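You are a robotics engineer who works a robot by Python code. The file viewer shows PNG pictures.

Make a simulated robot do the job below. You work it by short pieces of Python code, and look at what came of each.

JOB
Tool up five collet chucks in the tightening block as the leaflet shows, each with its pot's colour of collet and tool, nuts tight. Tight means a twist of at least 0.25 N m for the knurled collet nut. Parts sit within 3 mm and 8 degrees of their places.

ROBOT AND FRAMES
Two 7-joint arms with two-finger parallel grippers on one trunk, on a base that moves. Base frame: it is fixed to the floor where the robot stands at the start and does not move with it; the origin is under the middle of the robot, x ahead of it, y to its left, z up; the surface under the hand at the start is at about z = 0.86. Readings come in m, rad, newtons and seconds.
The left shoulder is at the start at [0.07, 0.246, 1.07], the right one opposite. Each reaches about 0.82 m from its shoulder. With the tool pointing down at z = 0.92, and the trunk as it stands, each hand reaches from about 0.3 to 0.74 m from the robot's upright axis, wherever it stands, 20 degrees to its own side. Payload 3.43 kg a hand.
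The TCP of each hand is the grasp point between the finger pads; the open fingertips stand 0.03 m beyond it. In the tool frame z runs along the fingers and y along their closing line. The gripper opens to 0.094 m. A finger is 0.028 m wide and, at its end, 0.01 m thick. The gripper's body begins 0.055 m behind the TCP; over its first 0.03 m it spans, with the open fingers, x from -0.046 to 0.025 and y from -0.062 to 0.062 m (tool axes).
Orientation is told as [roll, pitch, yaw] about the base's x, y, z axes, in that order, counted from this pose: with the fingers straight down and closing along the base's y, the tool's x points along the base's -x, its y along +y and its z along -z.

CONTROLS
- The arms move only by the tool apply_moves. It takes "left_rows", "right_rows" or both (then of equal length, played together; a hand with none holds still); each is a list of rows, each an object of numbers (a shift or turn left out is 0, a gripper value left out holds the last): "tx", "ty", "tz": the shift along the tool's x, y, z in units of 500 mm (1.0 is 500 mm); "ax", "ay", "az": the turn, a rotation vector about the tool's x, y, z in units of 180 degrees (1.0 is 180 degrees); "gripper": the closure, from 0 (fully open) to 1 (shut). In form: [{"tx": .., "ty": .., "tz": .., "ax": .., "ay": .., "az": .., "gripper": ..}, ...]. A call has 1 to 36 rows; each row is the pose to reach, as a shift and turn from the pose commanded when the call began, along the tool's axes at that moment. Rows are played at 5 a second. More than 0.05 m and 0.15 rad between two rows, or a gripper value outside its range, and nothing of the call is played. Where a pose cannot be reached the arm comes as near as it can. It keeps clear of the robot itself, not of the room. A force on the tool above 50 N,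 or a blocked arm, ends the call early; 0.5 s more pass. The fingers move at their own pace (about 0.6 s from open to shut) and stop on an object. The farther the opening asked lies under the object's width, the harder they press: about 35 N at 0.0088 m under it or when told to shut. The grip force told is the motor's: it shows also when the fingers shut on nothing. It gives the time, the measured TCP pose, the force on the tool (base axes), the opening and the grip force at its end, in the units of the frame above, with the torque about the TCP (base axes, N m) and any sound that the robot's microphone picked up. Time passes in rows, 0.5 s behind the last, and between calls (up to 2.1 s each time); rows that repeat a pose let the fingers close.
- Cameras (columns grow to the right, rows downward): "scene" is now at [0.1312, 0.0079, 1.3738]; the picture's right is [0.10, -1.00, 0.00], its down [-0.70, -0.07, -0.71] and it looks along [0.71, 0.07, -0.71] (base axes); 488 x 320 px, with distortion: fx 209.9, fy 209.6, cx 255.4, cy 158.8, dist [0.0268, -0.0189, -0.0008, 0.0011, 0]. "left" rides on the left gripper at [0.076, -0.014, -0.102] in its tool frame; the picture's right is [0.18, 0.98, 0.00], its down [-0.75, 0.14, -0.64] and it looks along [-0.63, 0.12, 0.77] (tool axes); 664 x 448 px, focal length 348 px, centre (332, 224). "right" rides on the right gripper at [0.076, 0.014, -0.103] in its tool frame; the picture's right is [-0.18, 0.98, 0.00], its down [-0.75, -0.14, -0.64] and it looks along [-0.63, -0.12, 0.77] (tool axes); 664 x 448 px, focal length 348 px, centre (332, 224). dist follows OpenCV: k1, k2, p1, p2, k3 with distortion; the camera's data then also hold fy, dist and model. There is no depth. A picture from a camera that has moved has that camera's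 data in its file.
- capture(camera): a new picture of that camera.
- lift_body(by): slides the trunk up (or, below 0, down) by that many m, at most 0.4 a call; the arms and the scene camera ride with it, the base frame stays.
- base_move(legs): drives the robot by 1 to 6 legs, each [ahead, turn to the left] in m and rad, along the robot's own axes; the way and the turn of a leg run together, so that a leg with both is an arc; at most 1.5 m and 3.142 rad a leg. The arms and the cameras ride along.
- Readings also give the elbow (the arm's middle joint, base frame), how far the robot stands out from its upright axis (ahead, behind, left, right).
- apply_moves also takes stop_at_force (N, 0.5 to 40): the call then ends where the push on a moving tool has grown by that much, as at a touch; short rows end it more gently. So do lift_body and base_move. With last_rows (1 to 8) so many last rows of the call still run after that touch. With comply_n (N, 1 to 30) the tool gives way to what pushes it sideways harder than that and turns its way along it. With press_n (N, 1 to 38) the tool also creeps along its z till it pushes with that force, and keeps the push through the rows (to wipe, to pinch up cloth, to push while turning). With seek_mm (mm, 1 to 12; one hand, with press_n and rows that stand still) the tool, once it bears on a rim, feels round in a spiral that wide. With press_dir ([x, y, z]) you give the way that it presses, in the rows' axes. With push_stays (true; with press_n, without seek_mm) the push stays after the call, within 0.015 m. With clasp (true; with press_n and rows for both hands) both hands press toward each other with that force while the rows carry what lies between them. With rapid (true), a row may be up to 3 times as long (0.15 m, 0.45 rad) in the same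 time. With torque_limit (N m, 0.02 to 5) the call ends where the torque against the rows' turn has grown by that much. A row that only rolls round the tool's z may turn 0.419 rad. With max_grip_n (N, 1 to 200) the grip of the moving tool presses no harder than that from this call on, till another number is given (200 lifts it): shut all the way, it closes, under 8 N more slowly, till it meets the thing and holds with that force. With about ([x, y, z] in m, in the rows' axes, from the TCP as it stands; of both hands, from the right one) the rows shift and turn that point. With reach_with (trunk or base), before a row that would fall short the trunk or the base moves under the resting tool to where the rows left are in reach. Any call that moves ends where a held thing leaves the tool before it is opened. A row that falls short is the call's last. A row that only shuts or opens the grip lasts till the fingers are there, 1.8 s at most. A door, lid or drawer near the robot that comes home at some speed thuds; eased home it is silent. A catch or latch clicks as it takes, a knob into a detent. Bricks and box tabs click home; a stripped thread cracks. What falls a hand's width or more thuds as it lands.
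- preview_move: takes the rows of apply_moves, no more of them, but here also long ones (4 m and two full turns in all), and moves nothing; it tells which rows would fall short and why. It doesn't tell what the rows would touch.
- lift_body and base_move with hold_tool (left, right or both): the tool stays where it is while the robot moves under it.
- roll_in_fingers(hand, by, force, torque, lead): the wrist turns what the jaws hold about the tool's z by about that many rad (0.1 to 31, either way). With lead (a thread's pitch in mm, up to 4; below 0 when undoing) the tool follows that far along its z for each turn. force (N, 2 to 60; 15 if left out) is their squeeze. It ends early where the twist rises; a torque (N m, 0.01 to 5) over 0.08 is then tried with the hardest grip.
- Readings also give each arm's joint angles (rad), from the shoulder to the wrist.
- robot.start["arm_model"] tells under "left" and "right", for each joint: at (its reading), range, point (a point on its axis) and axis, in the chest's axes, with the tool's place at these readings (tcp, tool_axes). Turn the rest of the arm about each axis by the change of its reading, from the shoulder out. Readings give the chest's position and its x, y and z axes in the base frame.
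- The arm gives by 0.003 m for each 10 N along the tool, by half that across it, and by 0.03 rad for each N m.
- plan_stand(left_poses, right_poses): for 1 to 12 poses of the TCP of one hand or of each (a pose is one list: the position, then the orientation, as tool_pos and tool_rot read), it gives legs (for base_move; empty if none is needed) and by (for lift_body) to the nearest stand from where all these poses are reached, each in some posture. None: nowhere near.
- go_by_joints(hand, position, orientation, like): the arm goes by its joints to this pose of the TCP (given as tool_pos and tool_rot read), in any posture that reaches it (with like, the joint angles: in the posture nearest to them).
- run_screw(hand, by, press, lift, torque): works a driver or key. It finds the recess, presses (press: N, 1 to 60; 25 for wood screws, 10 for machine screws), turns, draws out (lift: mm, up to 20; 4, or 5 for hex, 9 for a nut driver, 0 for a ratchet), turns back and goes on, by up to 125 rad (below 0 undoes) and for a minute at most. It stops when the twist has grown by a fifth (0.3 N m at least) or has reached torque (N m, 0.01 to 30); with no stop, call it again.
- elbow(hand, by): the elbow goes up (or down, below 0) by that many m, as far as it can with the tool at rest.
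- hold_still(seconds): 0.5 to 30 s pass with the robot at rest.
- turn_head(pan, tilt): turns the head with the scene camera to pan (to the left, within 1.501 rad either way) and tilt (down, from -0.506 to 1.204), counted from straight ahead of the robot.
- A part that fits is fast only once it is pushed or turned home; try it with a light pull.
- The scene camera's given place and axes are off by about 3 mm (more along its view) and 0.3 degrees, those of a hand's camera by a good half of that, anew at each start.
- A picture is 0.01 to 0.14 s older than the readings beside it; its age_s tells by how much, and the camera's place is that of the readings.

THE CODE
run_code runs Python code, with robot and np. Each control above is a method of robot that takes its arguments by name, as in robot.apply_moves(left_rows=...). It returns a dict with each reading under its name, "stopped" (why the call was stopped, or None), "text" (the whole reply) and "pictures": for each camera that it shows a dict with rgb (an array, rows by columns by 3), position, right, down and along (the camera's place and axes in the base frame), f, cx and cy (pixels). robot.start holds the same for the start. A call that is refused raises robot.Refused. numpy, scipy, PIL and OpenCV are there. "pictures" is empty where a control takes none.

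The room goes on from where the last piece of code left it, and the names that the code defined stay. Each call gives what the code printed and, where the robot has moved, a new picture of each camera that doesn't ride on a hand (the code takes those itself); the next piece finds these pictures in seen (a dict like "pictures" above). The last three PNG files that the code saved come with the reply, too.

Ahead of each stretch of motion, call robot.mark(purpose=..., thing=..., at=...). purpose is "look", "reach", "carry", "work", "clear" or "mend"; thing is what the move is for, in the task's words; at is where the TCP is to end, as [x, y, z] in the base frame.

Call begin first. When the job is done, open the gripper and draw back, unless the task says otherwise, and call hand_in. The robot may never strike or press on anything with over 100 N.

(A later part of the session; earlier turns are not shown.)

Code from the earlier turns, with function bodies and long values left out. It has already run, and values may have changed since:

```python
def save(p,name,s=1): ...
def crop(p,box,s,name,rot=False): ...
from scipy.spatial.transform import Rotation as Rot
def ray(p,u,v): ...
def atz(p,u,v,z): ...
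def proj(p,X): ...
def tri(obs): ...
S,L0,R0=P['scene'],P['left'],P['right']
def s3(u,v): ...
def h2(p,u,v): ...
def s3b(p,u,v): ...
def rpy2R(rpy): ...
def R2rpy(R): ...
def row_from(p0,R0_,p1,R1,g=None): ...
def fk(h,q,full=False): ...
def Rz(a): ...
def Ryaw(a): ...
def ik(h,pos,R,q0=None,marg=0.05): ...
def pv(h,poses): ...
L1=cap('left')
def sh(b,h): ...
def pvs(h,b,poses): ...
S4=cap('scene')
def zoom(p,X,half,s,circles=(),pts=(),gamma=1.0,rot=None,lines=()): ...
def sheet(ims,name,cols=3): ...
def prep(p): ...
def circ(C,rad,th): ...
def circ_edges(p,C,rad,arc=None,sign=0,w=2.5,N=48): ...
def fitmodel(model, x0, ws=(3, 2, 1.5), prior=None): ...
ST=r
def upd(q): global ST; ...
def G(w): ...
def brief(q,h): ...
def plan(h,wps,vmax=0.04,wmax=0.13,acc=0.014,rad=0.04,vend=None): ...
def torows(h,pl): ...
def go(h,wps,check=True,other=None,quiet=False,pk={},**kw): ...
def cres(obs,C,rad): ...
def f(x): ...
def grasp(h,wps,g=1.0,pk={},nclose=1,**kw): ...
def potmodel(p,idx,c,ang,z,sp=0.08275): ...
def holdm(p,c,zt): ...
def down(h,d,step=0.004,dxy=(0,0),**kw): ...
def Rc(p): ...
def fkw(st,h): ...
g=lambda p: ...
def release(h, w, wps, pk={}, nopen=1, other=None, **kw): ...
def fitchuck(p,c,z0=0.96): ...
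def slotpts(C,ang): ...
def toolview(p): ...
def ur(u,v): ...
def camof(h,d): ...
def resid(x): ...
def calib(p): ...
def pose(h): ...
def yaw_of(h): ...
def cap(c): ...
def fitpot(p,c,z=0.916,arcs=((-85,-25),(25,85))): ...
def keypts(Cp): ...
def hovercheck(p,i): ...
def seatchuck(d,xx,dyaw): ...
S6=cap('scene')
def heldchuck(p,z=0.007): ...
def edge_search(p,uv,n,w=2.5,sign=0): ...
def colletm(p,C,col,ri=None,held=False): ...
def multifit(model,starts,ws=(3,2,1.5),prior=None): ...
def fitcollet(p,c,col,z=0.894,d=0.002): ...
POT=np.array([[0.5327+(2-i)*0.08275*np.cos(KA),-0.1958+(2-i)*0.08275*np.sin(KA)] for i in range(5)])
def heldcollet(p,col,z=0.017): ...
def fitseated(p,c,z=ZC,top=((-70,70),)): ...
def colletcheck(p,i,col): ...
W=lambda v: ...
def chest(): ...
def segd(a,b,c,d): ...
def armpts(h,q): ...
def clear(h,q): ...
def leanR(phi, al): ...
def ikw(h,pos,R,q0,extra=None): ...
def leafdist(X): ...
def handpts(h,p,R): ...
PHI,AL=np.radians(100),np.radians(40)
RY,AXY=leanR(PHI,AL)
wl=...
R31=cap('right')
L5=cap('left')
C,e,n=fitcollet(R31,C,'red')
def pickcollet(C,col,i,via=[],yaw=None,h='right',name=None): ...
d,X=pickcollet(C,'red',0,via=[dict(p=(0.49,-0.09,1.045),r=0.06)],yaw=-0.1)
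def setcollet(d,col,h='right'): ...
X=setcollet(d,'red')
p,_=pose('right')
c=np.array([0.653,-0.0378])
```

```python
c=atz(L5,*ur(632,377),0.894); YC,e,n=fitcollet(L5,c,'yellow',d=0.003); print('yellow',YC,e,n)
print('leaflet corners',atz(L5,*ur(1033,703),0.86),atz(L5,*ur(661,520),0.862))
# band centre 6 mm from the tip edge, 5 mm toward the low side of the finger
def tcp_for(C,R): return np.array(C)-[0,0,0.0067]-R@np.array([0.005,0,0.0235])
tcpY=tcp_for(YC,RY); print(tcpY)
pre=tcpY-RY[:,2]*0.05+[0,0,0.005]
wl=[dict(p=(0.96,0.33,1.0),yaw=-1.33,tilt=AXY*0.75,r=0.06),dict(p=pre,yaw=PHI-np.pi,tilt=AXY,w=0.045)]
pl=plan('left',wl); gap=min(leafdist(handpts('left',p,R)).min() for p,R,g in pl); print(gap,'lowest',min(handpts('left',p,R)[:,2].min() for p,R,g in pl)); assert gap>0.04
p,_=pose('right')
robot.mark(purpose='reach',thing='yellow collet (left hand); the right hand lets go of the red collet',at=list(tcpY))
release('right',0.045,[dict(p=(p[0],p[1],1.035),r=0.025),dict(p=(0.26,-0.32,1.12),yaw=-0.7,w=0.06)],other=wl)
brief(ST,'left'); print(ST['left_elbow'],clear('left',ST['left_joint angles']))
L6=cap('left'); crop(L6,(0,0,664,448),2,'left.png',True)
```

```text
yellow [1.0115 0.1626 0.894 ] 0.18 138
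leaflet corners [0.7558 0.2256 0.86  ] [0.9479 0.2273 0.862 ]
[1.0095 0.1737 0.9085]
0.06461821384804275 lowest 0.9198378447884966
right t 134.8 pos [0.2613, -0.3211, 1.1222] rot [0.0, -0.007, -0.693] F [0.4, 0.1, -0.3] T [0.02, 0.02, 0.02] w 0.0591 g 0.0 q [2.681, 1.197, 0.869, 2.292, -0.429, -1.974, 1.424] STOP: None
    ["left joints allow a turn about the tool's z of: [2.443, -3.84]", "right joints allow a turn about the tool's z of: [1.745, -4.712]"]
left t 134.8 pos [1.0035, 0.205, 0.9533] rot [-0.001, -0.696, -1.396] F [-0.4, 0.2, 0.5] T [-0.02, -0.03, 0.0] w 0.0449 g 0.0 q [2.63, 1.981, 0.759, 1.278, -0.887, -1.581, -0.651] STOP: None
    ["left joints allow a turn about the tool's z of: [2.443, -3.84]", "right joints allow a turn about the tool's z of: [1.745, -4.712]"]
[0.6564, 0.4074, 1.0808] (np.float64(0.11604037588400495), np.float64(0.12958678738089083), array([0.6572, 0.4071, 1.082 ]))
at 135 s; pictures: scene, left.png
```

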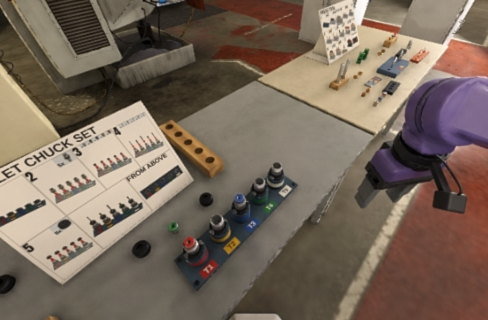

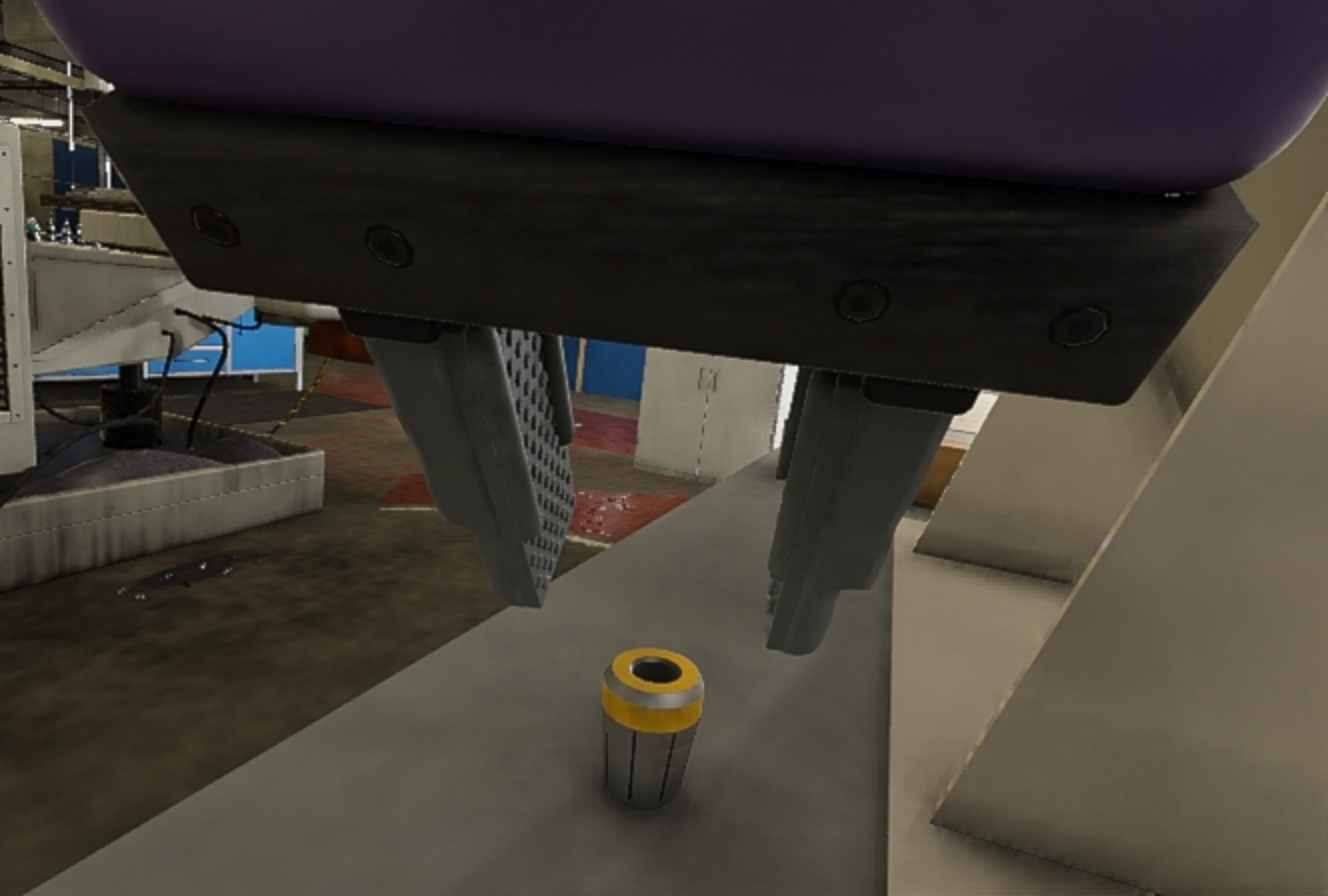

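```python
Y1,e,n=fitcollet(L6,YC,'yellow',d=0.003); print('z fixed',Y1,e,n)
Y2,e,n=multifit(lambda x:colletm(L6,x,'yellow'),[Y1]); print('z free',Y2,e,n)
print('strut',atz(L6,*ur(932,822),0.863),atz(L6,*ur(915,552),0.863))
zoom(L6,Y1-[0,0,0.01],45,9,circles=[(m[1],m[2],'red') for m in colletm(L6,Y2,'yellow')])[0].save('a.png')
Y=0.5*(Y1+Y2); assert np.linalg.norm(Y1-Y2)<0.005
tcpY=tcp_for(Y,RY); print(tcpY,pose('left')[0])
grasp('left',[dict(p=tcpY-RY[:,2]*0.025,yaw=PHI-np.pi,tilt=AXY,w=0.042,r=0.015),dict(p=tcpY,yaw=PHI-np.pi,tilt=AXY,w=0.038)],pk=dict(vmax=0.018))
print(ST['left_elbow'],clear('left',ST['left_joint angles']))
L7=cap('left'); crop(L7,(0,0,664,448),2,'left.png',True)
Y3,e,n=multifit(lambda x:colletm(L7,x,'yellow',held=True),[Y+[a,b,0] for a in (-0.002,0,0.002) for b in (-0.002,0,0.002)]); print(Y3,e,n); YT=L7['fR'].T@(Y3-L7['fp']); print(YT)
```

```text
z fixed [1.0119 0.1635 0.894 ] 0.12 144
z free [1.0126 0.1609 0.8923] 0.05072966216911805 144
strut [0.9379 0.1459 0.863 ] [ 0.9347 -0.1046  0.863 ]
[1.0103 0.1733 0.9077] [1.0037 0.2054 0.9525]
left t 137.6 pos [1.0106, 0.172, 0.9091] rot [0.0, -0.698, -1.398] F [0.1, -0.4, 0.4] T [-0.01, 0.0, -0.02] w 0.0246 g 34.4 q [2.623, 1.857, 0.492, 1.22, -0.78, -1.306, -0.817] STOP: None
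    ["left joints allow a turn about the tool's z of: [2.269, -4.014]"]
[0.6742, 0.3991, 1.1009] (np.float64(0.09675031895667562), np.float64(0.13372306572608056), array([0.6739, 0.3974, 1.1014]))
[1.0118 0.1621 0.8939] 0.12961007538200073 139
[ 0.0013 -0.0001  0.0185]
at 138 s; pictures: scene, a.png, left.png
```

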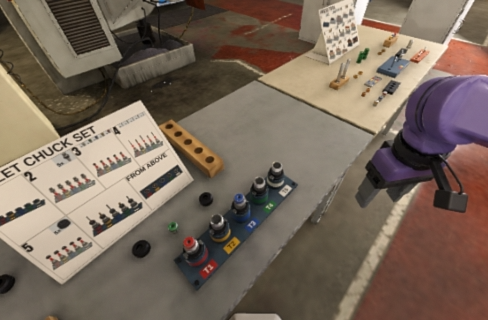

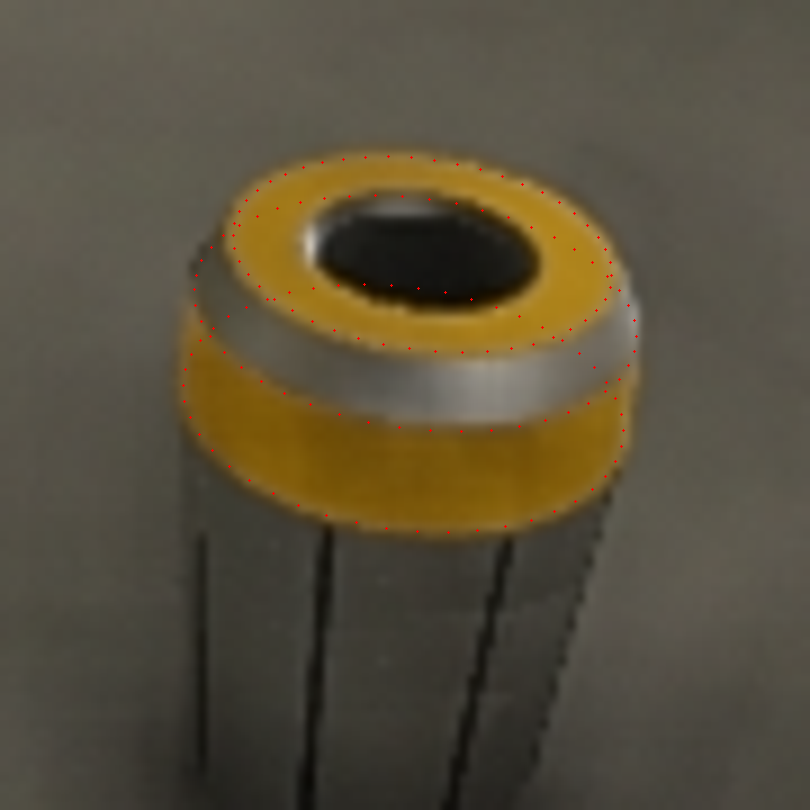

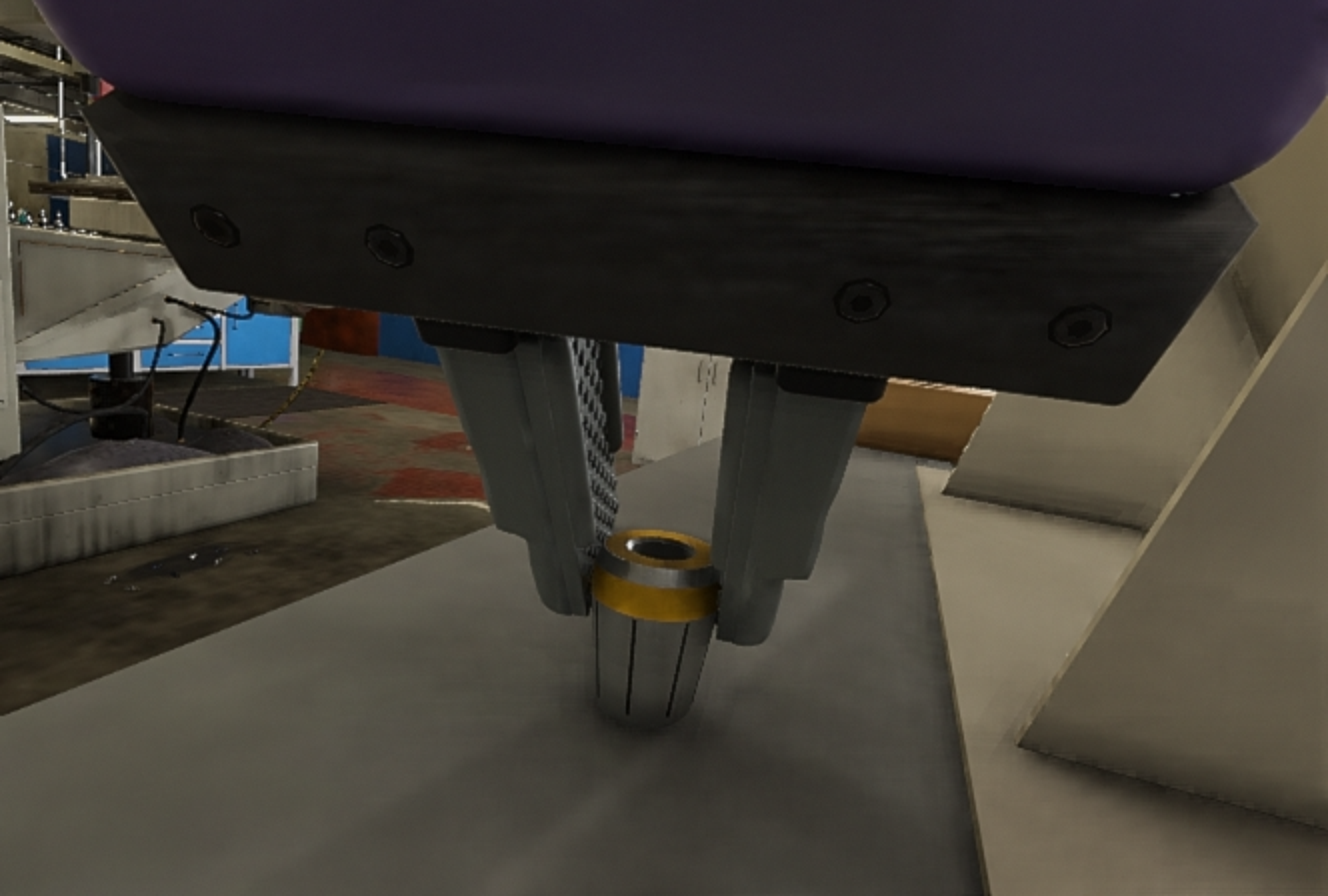

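```python
PH2=np.radians(30); R2_,AX2=leanR(PH2,AL)
hov=np.r_[POT[1][0],POT[1][1]-0.0005,1.006]-R2_@YT
p,_=pose('left')
wl=[dict(p=p+[0,0.012,0.035],yaw=PHI-np.pi,tilt=AXY,r=0.03),dict(p=(0.97,0.32,1.0),yaw=-1.4,tilt=AXY*0.75,r=0.06),dict(p=(0.87,0.38,1.04),yaw=-1.4,tilt=AXY*0.3,r=0.06),
    dict(p=(0.75,0.27,1.06),yaw=-1.5,tilt=AXY*0.12,r=0.08),dict(p=(0.71,0.02,1.06),yaw=-1.95,tilt=leanR(np.pi-1.95,0.15)[1],r=0.08),
    dict(p=hov+[0,0,0.025],yaw=PH2-np.pi,tilt=AX2,r=0.02),dict(p=hov,yaw=PH2-np.pi,tilt=AX2)]
# the start pose is tilted: give plan() its true yaw and tilt
def yaw_of(h):
    R=pose(h)[1]; z=R[:,2]; ax=np.cross([0,0,-1],z); s=np.linalg.norm(ax)
    Rt=Rot.from_rotvec(ax/s*np.arcsin(min(s,1))).as_matrix() if s>1e-9 else np.eye(3)
    return R2rpy(Rt.T@R)[2]
pl=plan('left',wl); gap=min(leafdist(handpts('left',p,R)).min() for p,R,g in pl); print(len(pl),gap,'lowest',min(handpts('left',p,R)[:,2].min() for p,R,g in pl))
print(robot.preview_move(left_rows=torows('left',pl))['text'])
```

```text
28 0.042189645188849226 lowest 0.8870481836304726
every row is in reach
at 138 s; pictures: scene
```

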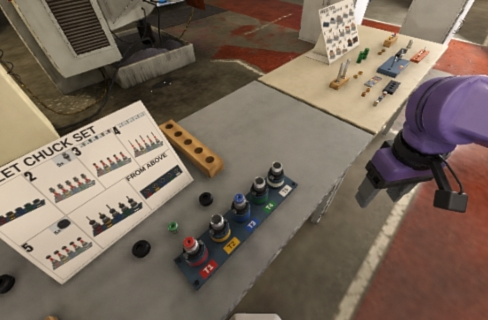

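```python
robot.mark(purpose='carry',thing='yellow collet into the chuck in T2',at=list(hov-[0,0,0.025]))
go('left',wl); print(ST['left_elbow'])
L8=cap('left'); crop(L8,(0,0,664,448),2,'left.png',True)
g0=L8['fp']+L8['fR']@YT
X,e,n=multifit(lambda x:colletm(L8,x,'yellow',held=True),[g0+[a,b,0] for a in (-0.002,0,0.002) for b in (-0.002,0,0.002)]); print(X,e,n,L8['fR'].T@(X-L8['fp']))
def seatm(p,x): return [(p,x,0.0130,(-70,70),1),(p,np.array(x)-[0,0,0.0292],0.0161,(-60,60),-1)]
Cc,e,n=fitseated(L8,POT[1]); print(Cc,e,n)
zoom(L8,Cc+[0,0,0.01],95,5,circles=[(m[1],m[2],'red') for m in colletm(L8,X,'yellow')]+[(X-[0,0,0.034],0.009,'red'),(Cc,0.013,'lime'),(Cc-[0,0,0.0292],0.0161,'lime')],gamma=0.7)[0].save('a.png')
```

```text
left t 143.7 pos [0.5485, -0.1074, 1.0182] rot [0.007, -0.697, -2.621] F [-0.6, 0.1, -1.2] T [0.0, -0.02, -0.01] w 0.0246 g 35.3 q [1.58, 1.213, 1.529, 2.267, -0.773, -1.196, -0.499] STOP: None
    ["left joints allow a turn about the tool's z of: [2.618, -5.061]"]
[0.7478, 0.2785, 1.1746]
[ 0.5398 -0.1117  1.0041] 0.08266761501492881 137 [ 0.0019 -0.0003  0.0169]
[ 0.5385 -0.113   0.9638] 0.1 65
at 144 s; pictures: scene, left.png, a.png
```

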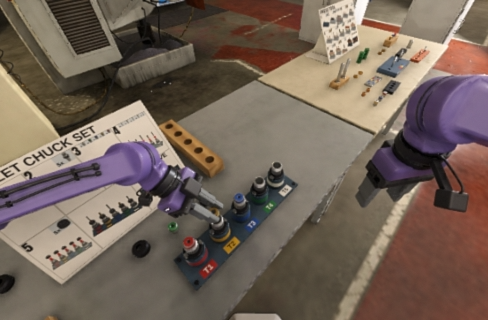

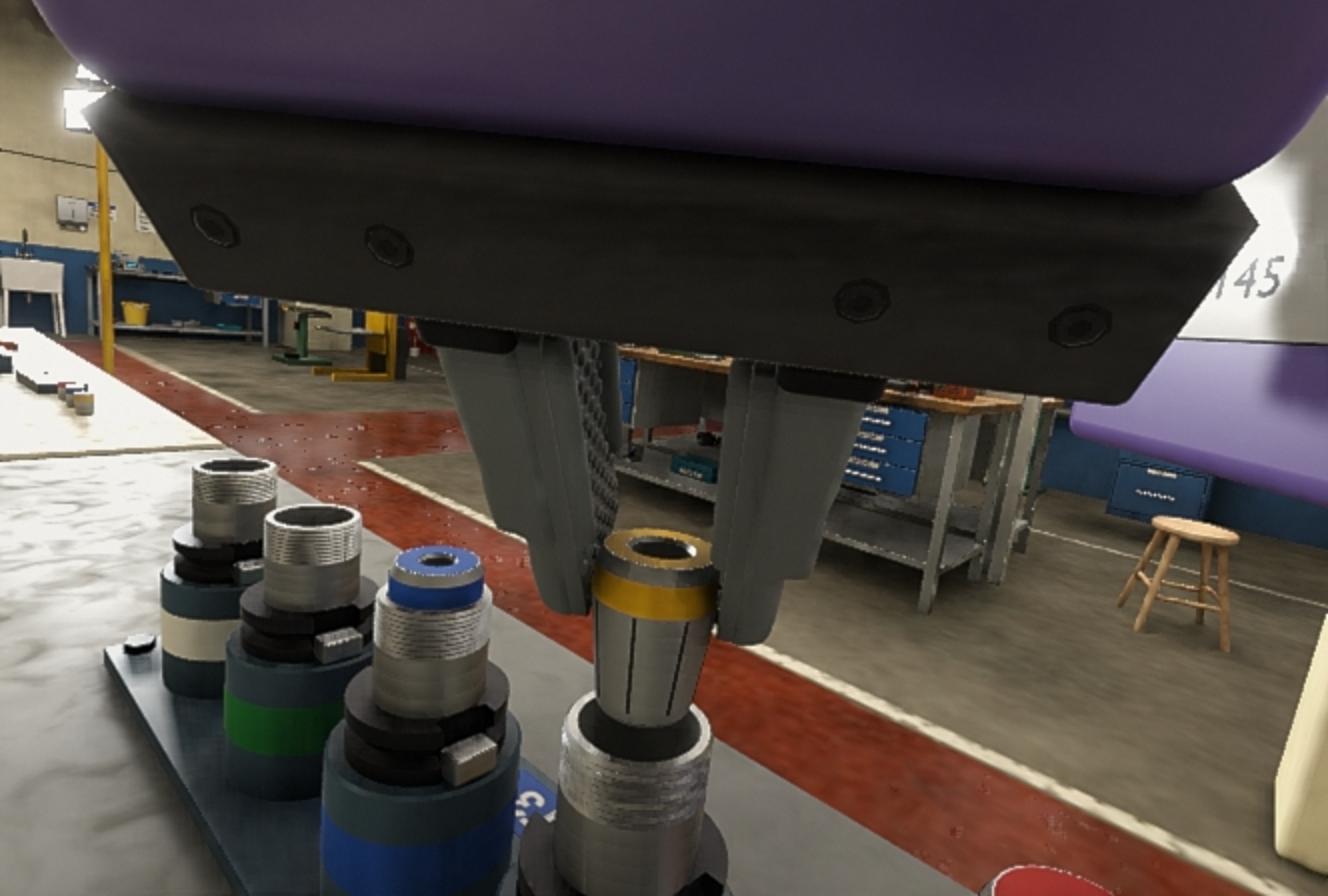

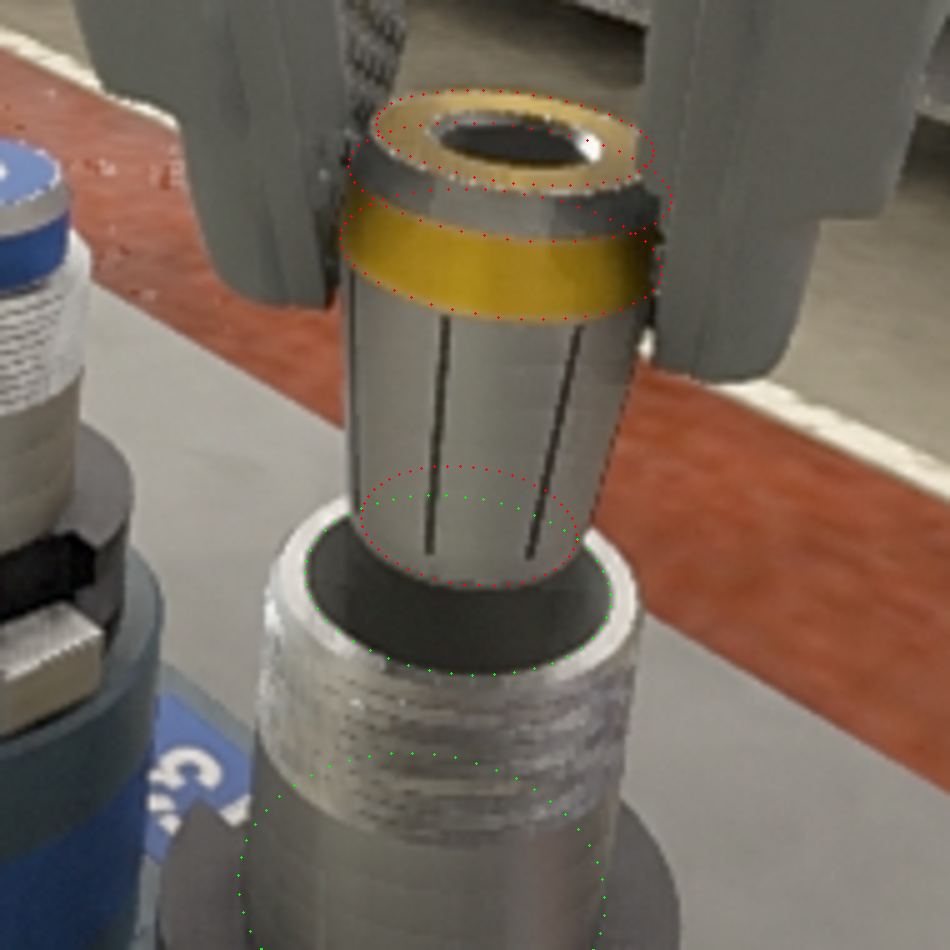

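```python
down('left',0.032,step=0.004,dxy=(-0.0008,-0.0011),stop_at_force=4)
L9=cap('left'); crop(L9,(230,30,430,230),5,'left.png',True); print(L9['fp']+L9['fR']@YT, ST['left_elbow'])
```

```text
left t 145.8 pos [0.547, -0.1103, 0.9955] rot [0.005, -0.702, -2.62] F [-0.4, -0.8, 0.2] T [0.0, 0.01, 0.03] w 0.0246 g 34.7 q [1.497, 1.201, 1.538, 2.257, -0.843, -1.155, -0.525] STOP: stopped in row 8 (left hand): the force on the tool changed by as much as was asked; the commanded pose now lies on the row's line, as far along as the tool got
    ["left joints allow a turn about the tool's z of: [2.618, -5.236]", "stopped in row 8 (left hand): the force on the tool changed by as much as was asked; the commanded pose now lies on the row's line, as far along as the tool got"]
[ 0.5378 -0.1146  0.9805] [0.7465, 0.2716, 1.1662]
at 146 s; pictures: scene, left.png
```

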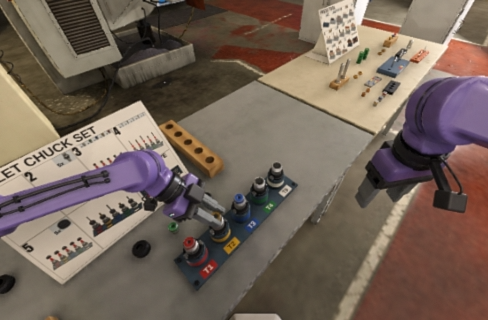

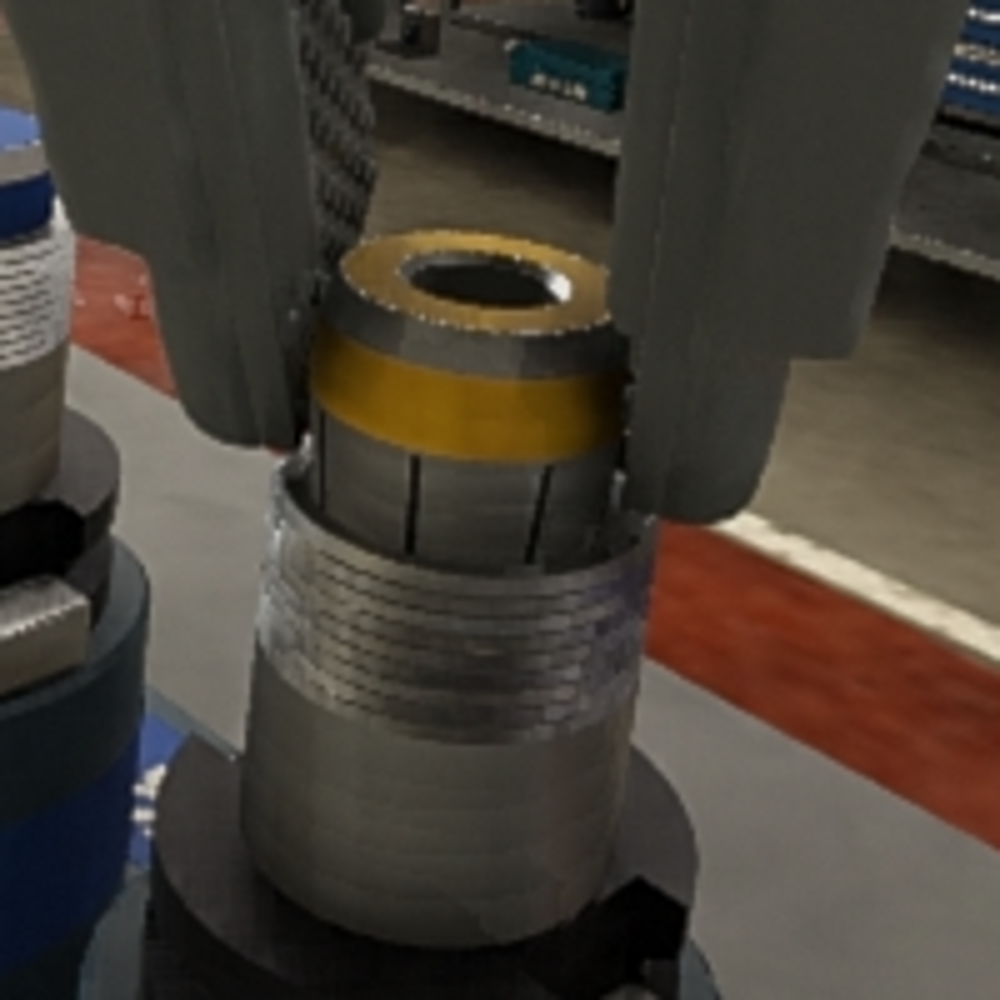

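```python
p,Rn=pose('left'); c=np.array([0.653,-0.0378])
robot.mark(purpose='reach',thing='green collet',at=[c[0],c[1],0.911])
release('left',0.045,[dict(p=p-Rn[:,2]*0.04+[0,0,0.01],yaw=PH2-np.pi,tilt=AX2,r=0.02),dict(p=(c[0],c[1],1.01),yaw=-2.1,tilt=AX2*0.15,r=0.04),dict(p=(c[0],c[1],0.955),yaw=-2.0,w=0.045)],pk=dict(vmax=0.035))
print(ST['left_elbow'])
L10=cap('left'); crop(L10,(0,0,664,448),2,'left.png',True)
C,e,n=fitcollet(L10,c,'green'); print(C,e,n,pose('left')[0])
```

```text
left t 149.3 pos [0.6528, -0.039, 0.9557] rot [0.003, 0.0, -1.999] F [-0.5, 0.8, -0.3] T [-0.06, -0.02, 0.01] w 0.0448 g 0.1 q [1.67, 1.232, 1.361, 2.288, -1.082, -1.759, 0.487] STOP: None
    ["left joints allow a turn about the tool's z of: [3.491, -2.618]"]
[0.7435, 0.2833, 1.1843]
[ 0.6519 -0.0379  0.894 ] 0.17 139 [ 0.6525 -0.0383  0.9559]
at 149 s; pictures: scene, left.png
```

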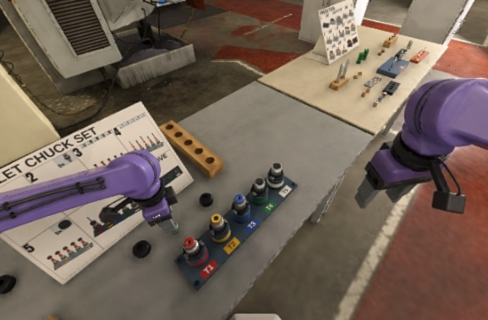

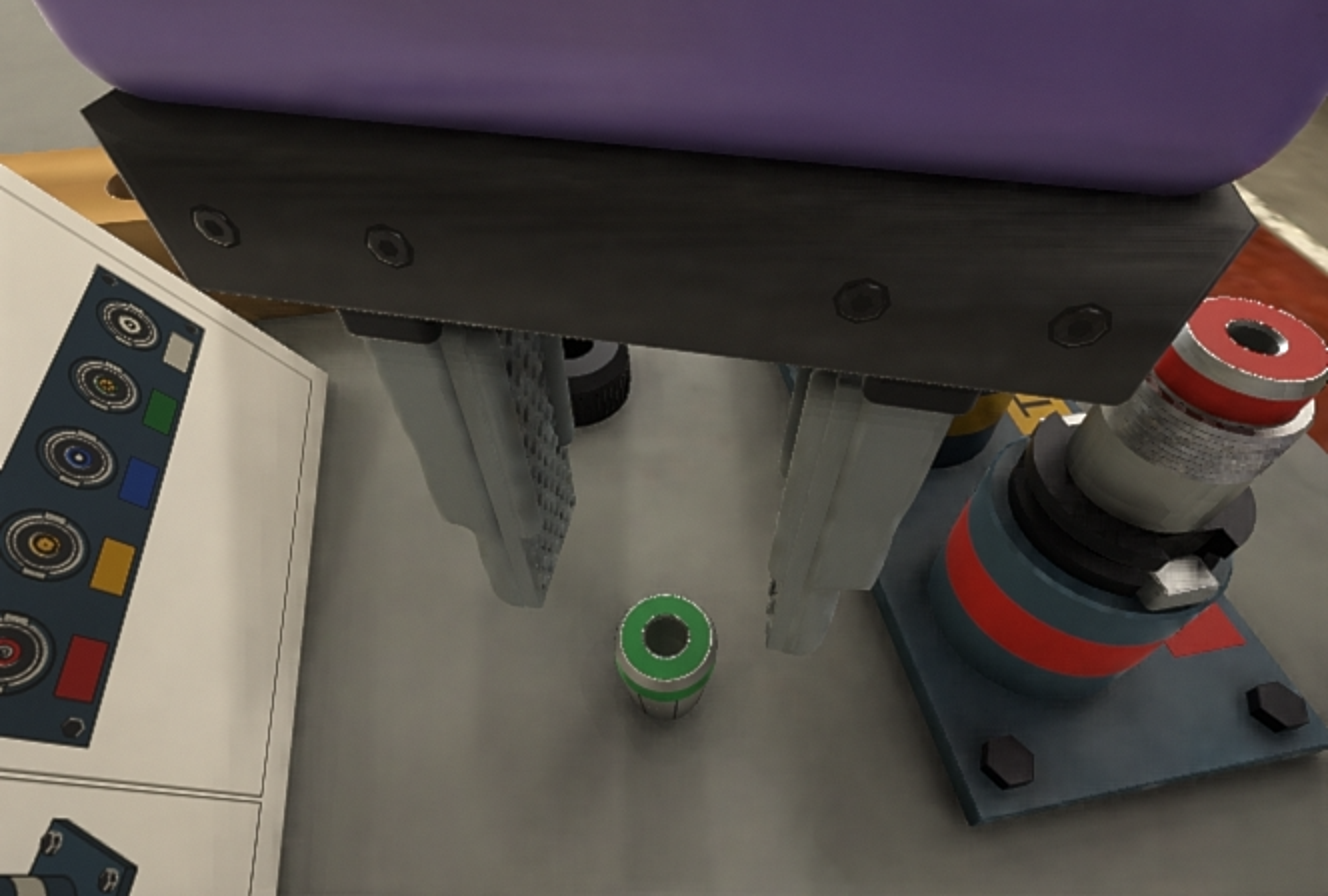

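```python
d,X=pickcollet(C,'green',3,via=[dict(p=(0.60,-0.2,1.045),yaw=-1.5,r=0.06)],yaw=-1.2,h='left')
```

```text
left t 151.0 pos [0.6522, -0.0372, 0.9121] rot [0.002, 0.002, -1.999] F [0.2, 0.2, 1.4] T [-0.04, -0.02, -0.01] w 0.0231 g 34.9 q [1.59, 1.21, 1.3, 2.26, -1.236, -1.644, 0.447] STOP: None
    ["left joints allow a turn about the tool's z of: [3.491, -2.618]"]
(array([ 0.6512, -0.0381,  0.8923]), array([-0.0011, -0.0001,  0.0196]), 0.07, 114)
left t 154.7 pos [0.5273, -0.2787, 1.0206] rot [-0.004, 0.003, -1.202] F [0.5, -0.4, -1.0] T [0.0, -0.01, 0.0] w 0.0231 g 35.0 q [1.866, 0.244, 1.328, 1.511, -0.745, -1.71, 1.415] STOP: None
    ["left joints allow a turn about the tool's z of: [5.061, -2.269]"]
collet [ 0.5272 -0.2795  1.0018] [-0.001  -0.0001  0.0194] 0.07 125 chuck [ 0.5276 -0.2779  0.9638] 0.16 96 shift [0.0003 0.0016]
at 155 s; pictures: scene, left.png, a.png
```

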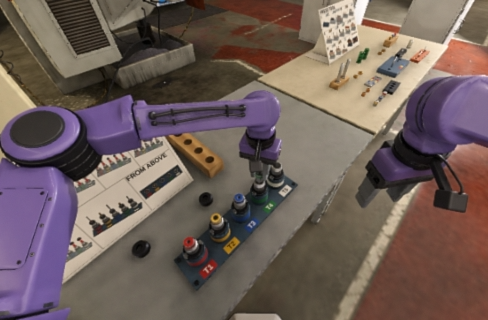

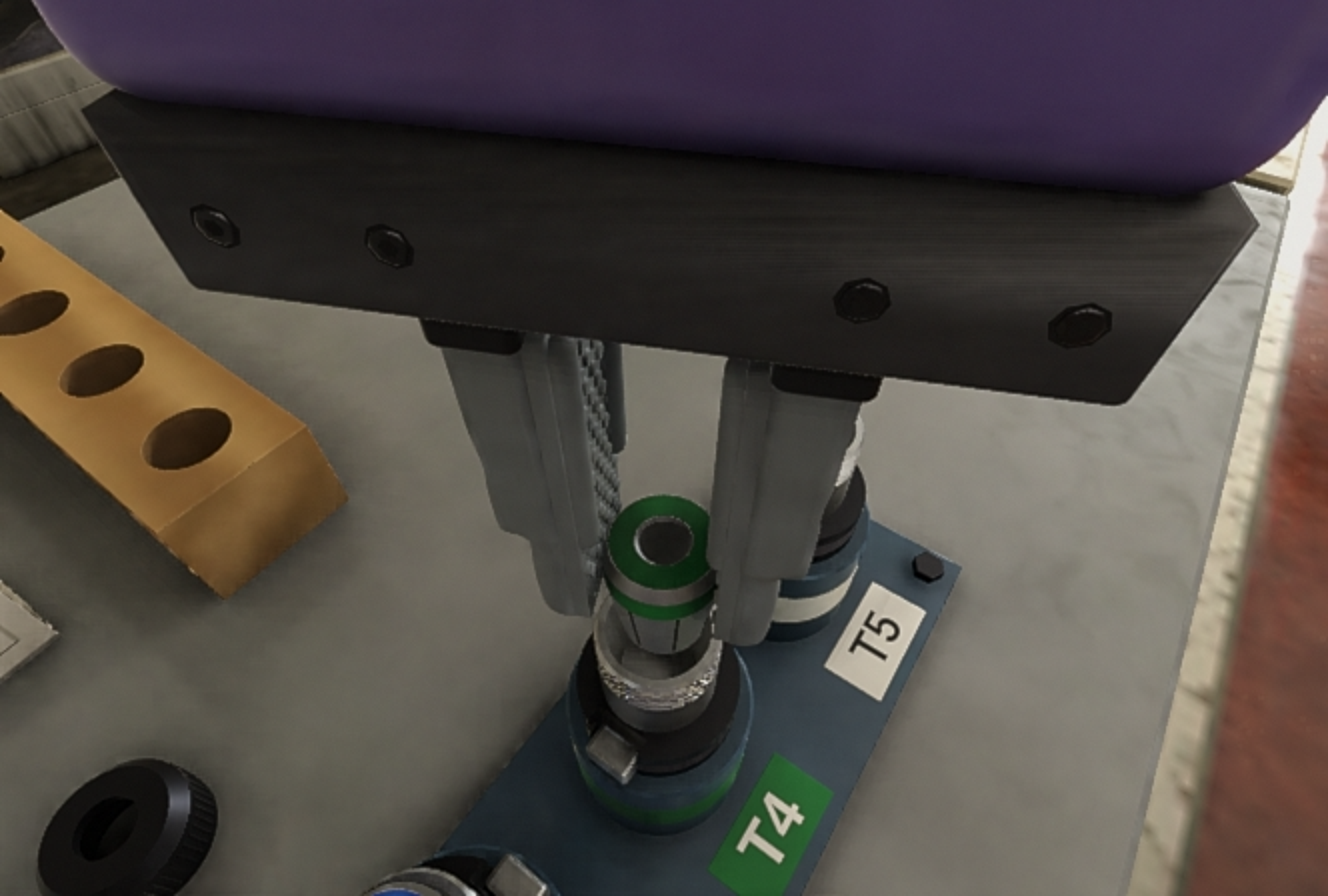

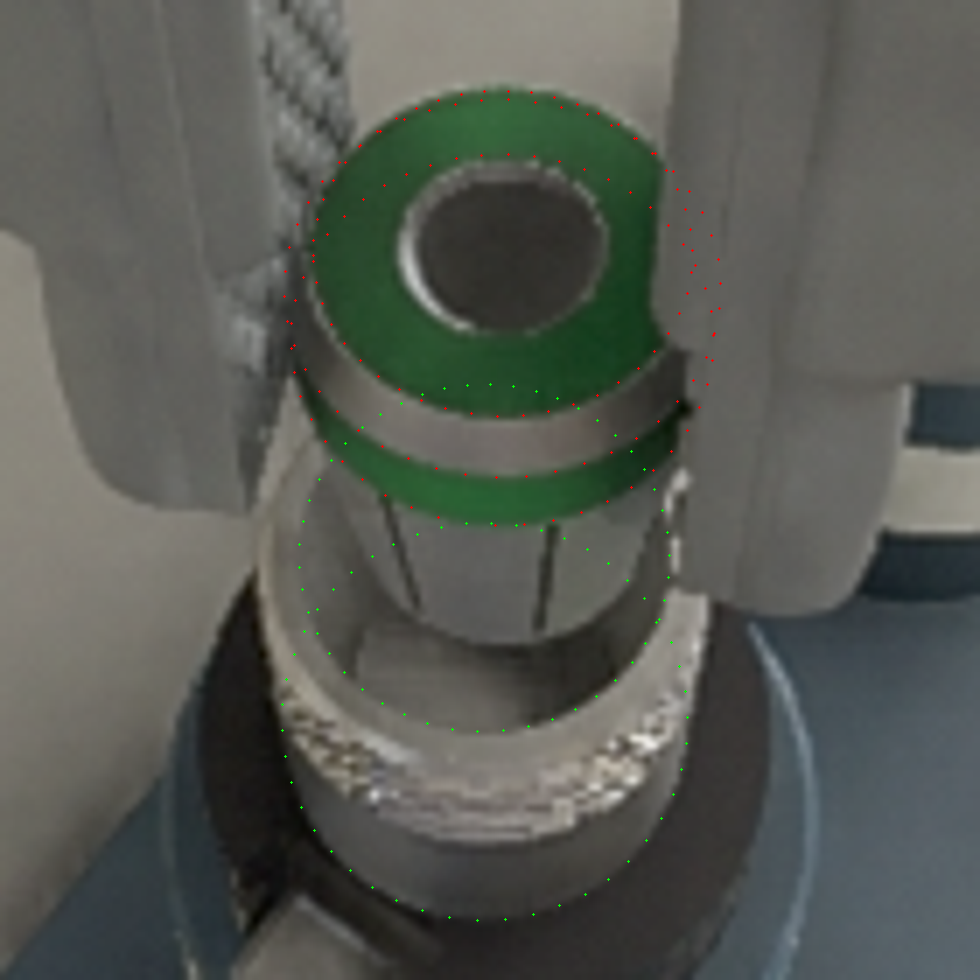

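```python
X=setcollet(d,'green','left')
ims=[];BK=[]
for p,hf,s in ((L0,120,4),(L1,96,5),(S4,48,10),(S6,40,12)):
    im,bk=zoom(p,(0.575,0.288,0.92),hf,s); ims.append(im); BK.append(bk)
sheet(ims,'a.png',cols=2)
```

```text
left t 157.2 pos [0.529, -0.2773, 0.994] rot [-0.004, 0.001, -1.204] F [0.5, -0.5, 0.4] T [-0.02, -0.01, 0.01] w 0.0231 g 34.9 q [1.833, 0.241, 1.292, 1.52, -0.803, -1.644, 1.391] STOP: stopped in row 9 (left hand): the force on the tool changed by as much as was asked; the commanded pose now lies on the row's line, as far along as the tool got
    ["left joints allow a turn about the tool's z of: [5.061, -2.269]", "stopped in row 9 (left hand): the force on the tool changed by as much as was asked; the commanded pose now lies on the row's line, as far along as the tool got"]
[ 0.5286 -0.2789  0.974 ] [-0.0011 -0.0001  0.0195] 0.12 117
at 157 s; pictures: scene, b.png, a.png
```

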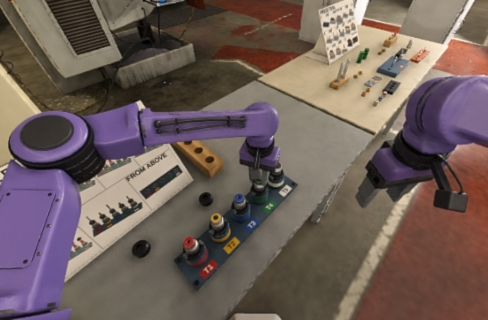

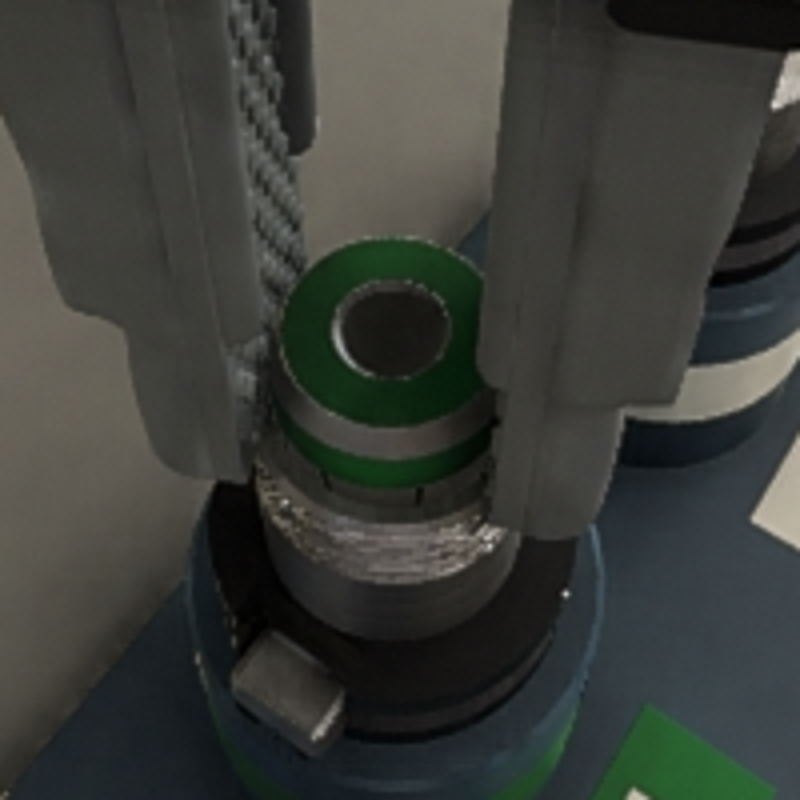

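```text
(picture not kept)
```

```python
def B(k,u,v): return BK[k](u-960*(k%2),v-960*(k//2))
TO=dict(yellow=dict(base=[(0,594,205),(1,1545,156),(2,728,1240),(3,1664,1382)],band=[(0,586,176),(2,693,1210),(3,1661,1350)],tip=[(0,569,108),(1,1523,68),(2,612,1147),(3,1651,1265)]),
 green=dict(base=[(0,552,342),(1,1505,310),(2,641,1350),(3,1563,1445)],band=[(0,543,318),(2,602,1322),(3,1559,1408)],tip=[(0,527,272),(1,1481,248),(2,535,1272),(3,1552,1342)]),
 white=dict(base=[(0,504,500),(1,1459,484),(2,541,1474),(3,1458,1503)],band=[(0,493,478),(2,503,1446),(3,1452,1466)],tip=[(0,450,402),(1,1415,400),(2,388,1363),(3,1438,1350)]),
 red=dict(base=[(0,449,688),(1,1406,685),(2,446,1607),(3,1345,1567)],band=[(0,434,672),(2,403,1580),(3,1338,1530)],tip=[(0,368,590),(1,1340,603),(2,238,1470),(3,1313,1385)]),
 blue=dict(base=[(2,342,1753),(3,1230,1637)],band=[(2,290,1727),(3,1222,1598)],tip=[(0,256,843),(2,82,1606),(3,1175,1430)]))
for k,v in TO.items():
    print(k,[(n,*tri([B(*o) for o in ob])) for n,ob in v.items()])
def pvs2(h,b,poses):
    cp,cR=chest(); th=np.arctan2(cR[1,0],cR[0,0]); p0,R_=pose(h); rows=[]
    for p,y in poses:
        q=Rz(th-b[2])@(np.array(p)-np.array([b[0],b[1],0]))+np.array([cp[0],cp[1],0]); rows.append(row_from(p0,R_,q,Ryaw(y-b[2]+th)))
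    return robot.preview_move(**{h+'_rows':rows})['text'][:170]
for b in [(0.08,-0.08,-0.5),(0.05,-0.03,-0.6),(0.10,-0.1,-0.35),(0.03,0.0,-0.75),(0.05,0.02,-0.6)]:
    print(b,sh(b,'left'))
    for y in (0,-0.8):
        print('  ',y,'blue->T5',pvs2('left',b,[((0.49,0.29,1.03),y),((0.49,0.29,0.93),y),((0.49,0.29,1.08),y),((0.54,-0.03,1.08),y),((0.522,-0.361,1.08),y),((0.522,-0.361,0.99),y)]))
        print('  ',y,'white,A',pvs2('left',b,[((0.547,0.366,1.03),y),((0.547,0.366,0.91),y),((0.726,0.384,0.9),y),((0.657,-0.165,1.08),y),((0.657,-0.165,0.9),y)]))
```

```text
yellow [('base', array([0.6653, 0.2894, 0.8955]), [0.001, 0.0013, 0.0008, 0.0012]), ('band', array([0.664 , 0.289 , 0.9123]), [0.0001, 0.0018, 0.0017]), ('tip', array([0.6629, 0.2891, 0.9493]), [0.001, 0.0028, 0.0011, 0.0022])]
green [('base', array([0.6218, 0.2886, 0.8951]), [0.0005, 0.0017, 0.0016, 0.0026]), ('band', array([0.6197, 0.2874, 0.9136]), [0.0001, 0.002, 0.002]), ('tip', array([0.6196, 0.2876, 0.9421]), [0.0014, 0.0019, 0.0019, 0.0021])]
white [('base', array([0.5776, 0.2874, 0.897 ]), [0.0004, 0.002, 0.0014, 0.0023]), ('band', array([0.5762, 0.2865, 0.9147]), [0.0008, 0.0013, 0.0019]), ('tip', array([0.5778, 0.2881, 0.9603]), [0.0007, 0.002, 0.0011, 0.0009])]
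red [('base', array([0.534 , 0.2866, 0.8962]), [0.0008, 0.0018, 0.001, 0.0028]), ('band', array([0.5329, 0.2859, 0.914 ]), [0.0011, 0.0013, 0.0021]), ('tip', array([0.5347, 0.2868, 0.9733]), [0.0009, 0.002, 0.0017, 0.0024])]
blue [('base', array([0.4917, 0.2936, 0.8874]), [0.0018, 0.0018]), ('band', array([0.4885, 0.284 , 0.915 ]), [0.0017, 0.0017]), ('tip', array([0.4901, 0.2866, 0.982 ]), [0.0017, 0.0019, 0.0029])]
(0.08, -0.08, -0.5) [0.2594 0.1023]
   0 blue->T5 left hand would fall short: row 1, 2, 3 (row 1: joint 4 at its end (1 is at the shoulder); short by 0.273 m and 0.367 rad; another posture of the arm reaches the last pos
   0 white,A every row is in reach
   -0.8 blue->T5 left hand would fall short: row 1, 2, 3 (row 1: joint 4 at its end (1 is at the shoulder); short by 0.273 m and 0.0 rad; another posture of the arm reaches the last pose;
   -0.8 white,A every row is in reach
(0.05, -0.03, -0.6) [0.2467 0.1335]
   0 blue->T5 left hand would fall short: row 1, 2, 3 (row 1: joint 4 at its end (1 is at the shoulder); short by 0.273 m and 0.401 rad; another posture of the arm reaches the last pos
   0 white,A every row is in reach
   -0.8 blue->T5 left hand would fall short: row 1, 2, 3 (row 1: joint 4 at its end (1 is at the shoulder); short by 0.273 m and 0.052 rad; another posture of the arm reaches the last pos
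   -0.8 white,A every row is in reach
(0.1, -0.1, -0.35) [0.2501 0.1071]
   0 blue->T5 every row is in reach
   0 white,A every row is in reach
   -0.8 blue->T5 every row is in reach
   -0.8 white,A every row is in reach
(0.03, 0.0, -0.75) [0.2489 0.1323]
   0 blue->T5 left hand would fall short: row 1, 2, 3, 4 (row 1: joint 4 at its end (1 is at the shoulder); short by 0.341 m and 0.559 rad; another posture of the arm reaches the last 
   0 white,A left hand would fall short: row 1, 2 (row 1: joint 4 at its end (1 is at the shoulder); short by 0.385 m and 0.576 rad; another posture of the arm reaches the last pose; 
   -0.8 blue->T5 left hand would fall short: row 1, 2, 3, 4 (row 1: joint 4 at its end (1 is at the shoulder); short by 0.34 m and 0.14 rad; another posture of the arm reaches the last po
   -0.8 white,A left hand would fall short: row 1, 2 (row 1: joint 4 at its end (1 is at the shoulder); short by 0.385 m and 0.14 rad; another posture of the arm reaches the last pose; w
(0.05, 0.02, -0.6) [0.2467 0.1835]
   0 blue->T5 left hand would fall short: row 1, 2, 3 (row 1: joint 4 at its end (1 is at the shoulder); short by 0.218 m and 0.367 rad; another posture of the arm reaches the last pos
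   0 white,A every row is in reach
   -0.8 blue->T5 left hand would fall short: row 1, 2, 3 (row 1: joint 4 at its end (1 is at the shoulder); short by 0.218 m and 0.035 rad; another posture of the arm reaches the last pos
   -0.8 white,A every row is in reach
at 157 s; pictures: scene
```

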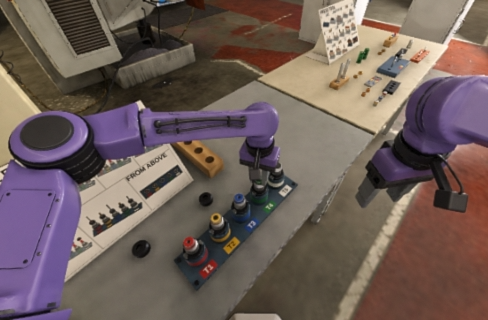

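```python
b=(0.09,-0.10,-0.35)
for y in (0,-0.8):
    print(pvs2('left',b,[((0.6,0.0,1.08),y),((0.49,0.29,1.03),y),((0.49,0.29,0.93),y),((0.49,0.29,1.08),y),((0.54,-0.03,1.08),y),((0.522,-0.361,1.08),y),((0.522,-0.361,0.99),y)]))
p,_=pose('left')
robot.mark(purpose='reach',thing='white collet',at=[0.547,0.366,0.911])
release('left',0.045,[dict(p=(p[0],p[1],1.04),r=0.025),dict(p=(0.66,-0.06,1.10),yaw=-0.7)])
cp,cR=chest(); th=np.arctan2(cR[1,0],cR[0,0]); dv=cp[:2]-np.array(b[:2]); hd=np.arctan2(dv[1],dv[0])
legs=[[0,float(hd-th)],[-float(np.linalg.norm(dv)),0],[0,float(b[2]-hd)]]; print(legs, ST['left_elbow'],ST['right_elbow'])
q=upd(robot.base_move(legs=legs)); print(q['text'])
S9=cap('scene'); save(S9,'scene.png',3)
L11=cap('left'); crop(L11,(0,0,664,448),2,'left.png',True)
```

```text
every row is in reach
every row is in reach
left t 160.3 pos [0.6597, -0.0599, 1.1008] rot [0.0, -0.002, -0.695] F [0.5, -0.1, 0.2] T [-0.02, 0.0, 0.03] w 0.0454 g 0.1 q [2.325, 1.079, 1.119, 2.136, -0.543, -1.932, 1.801] STOP: None
    ["left joints allow a turn about the tool's z of: [5.585, -1.745]"]
[[0, 1.8821558597039343], [-0.25160449121587636, 0], [0, -1.3454708084024338]] [0.7293, 0.2687, 1.2748] [-0.0744, -0.32, 1.2832]
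clock: 170.1
left_tool_pos: [0.5494, -0.0168, 1.1023]
left_tool_rot: [0.002, -0.001, -0.143]
left_wrist_force: [0.8, -0.3, -0.3]
left_torque: [-0.01, 0.0, 0.03]
left_width: 0.0454
left_grasp_force: 0.0
left_joint angles: [2.33, 1.073, 1.114, 2.135, -0.539, -1.93, 1.799]
left_elbow: [0.4369, 0.3014, 1.2766]
right_tool_pos: [0.3484, -0.4478, 1.1221]
right_tool_rot: [-0.001, -0.004, -0.141]
right_wrist_force: [0.0, 0.3, -0.1]
right_torque: [-0.01, 0.01, 0.0]
right_width: 0.0591
right_grasp_force: 0.2
right_joint angles: [2.686, 1.192, 0.869, 2.285, -0.422, -1.977, 1.422]
right_elbow: [0.0622, -0.623, 1.2796]
trunk travel left (down, up): [-0.755, 0.085]
robot x, y, heading: [0.0951, -0.1002, -0.338]
stands out: [0.46, 0.272, 0.562, 0.581]
chest position: [0.0925, -0.0967, 1.1739]
chest axes: [[0.9446, -0.3282, -0.0002], [0.3282, 0.9446, -0.0002], [0.0003, 0.0001, 1.0]]
head pan, tilt: [-0.002, 0.85]
at 170 s; pictures: scene, scene.png, left.png
```

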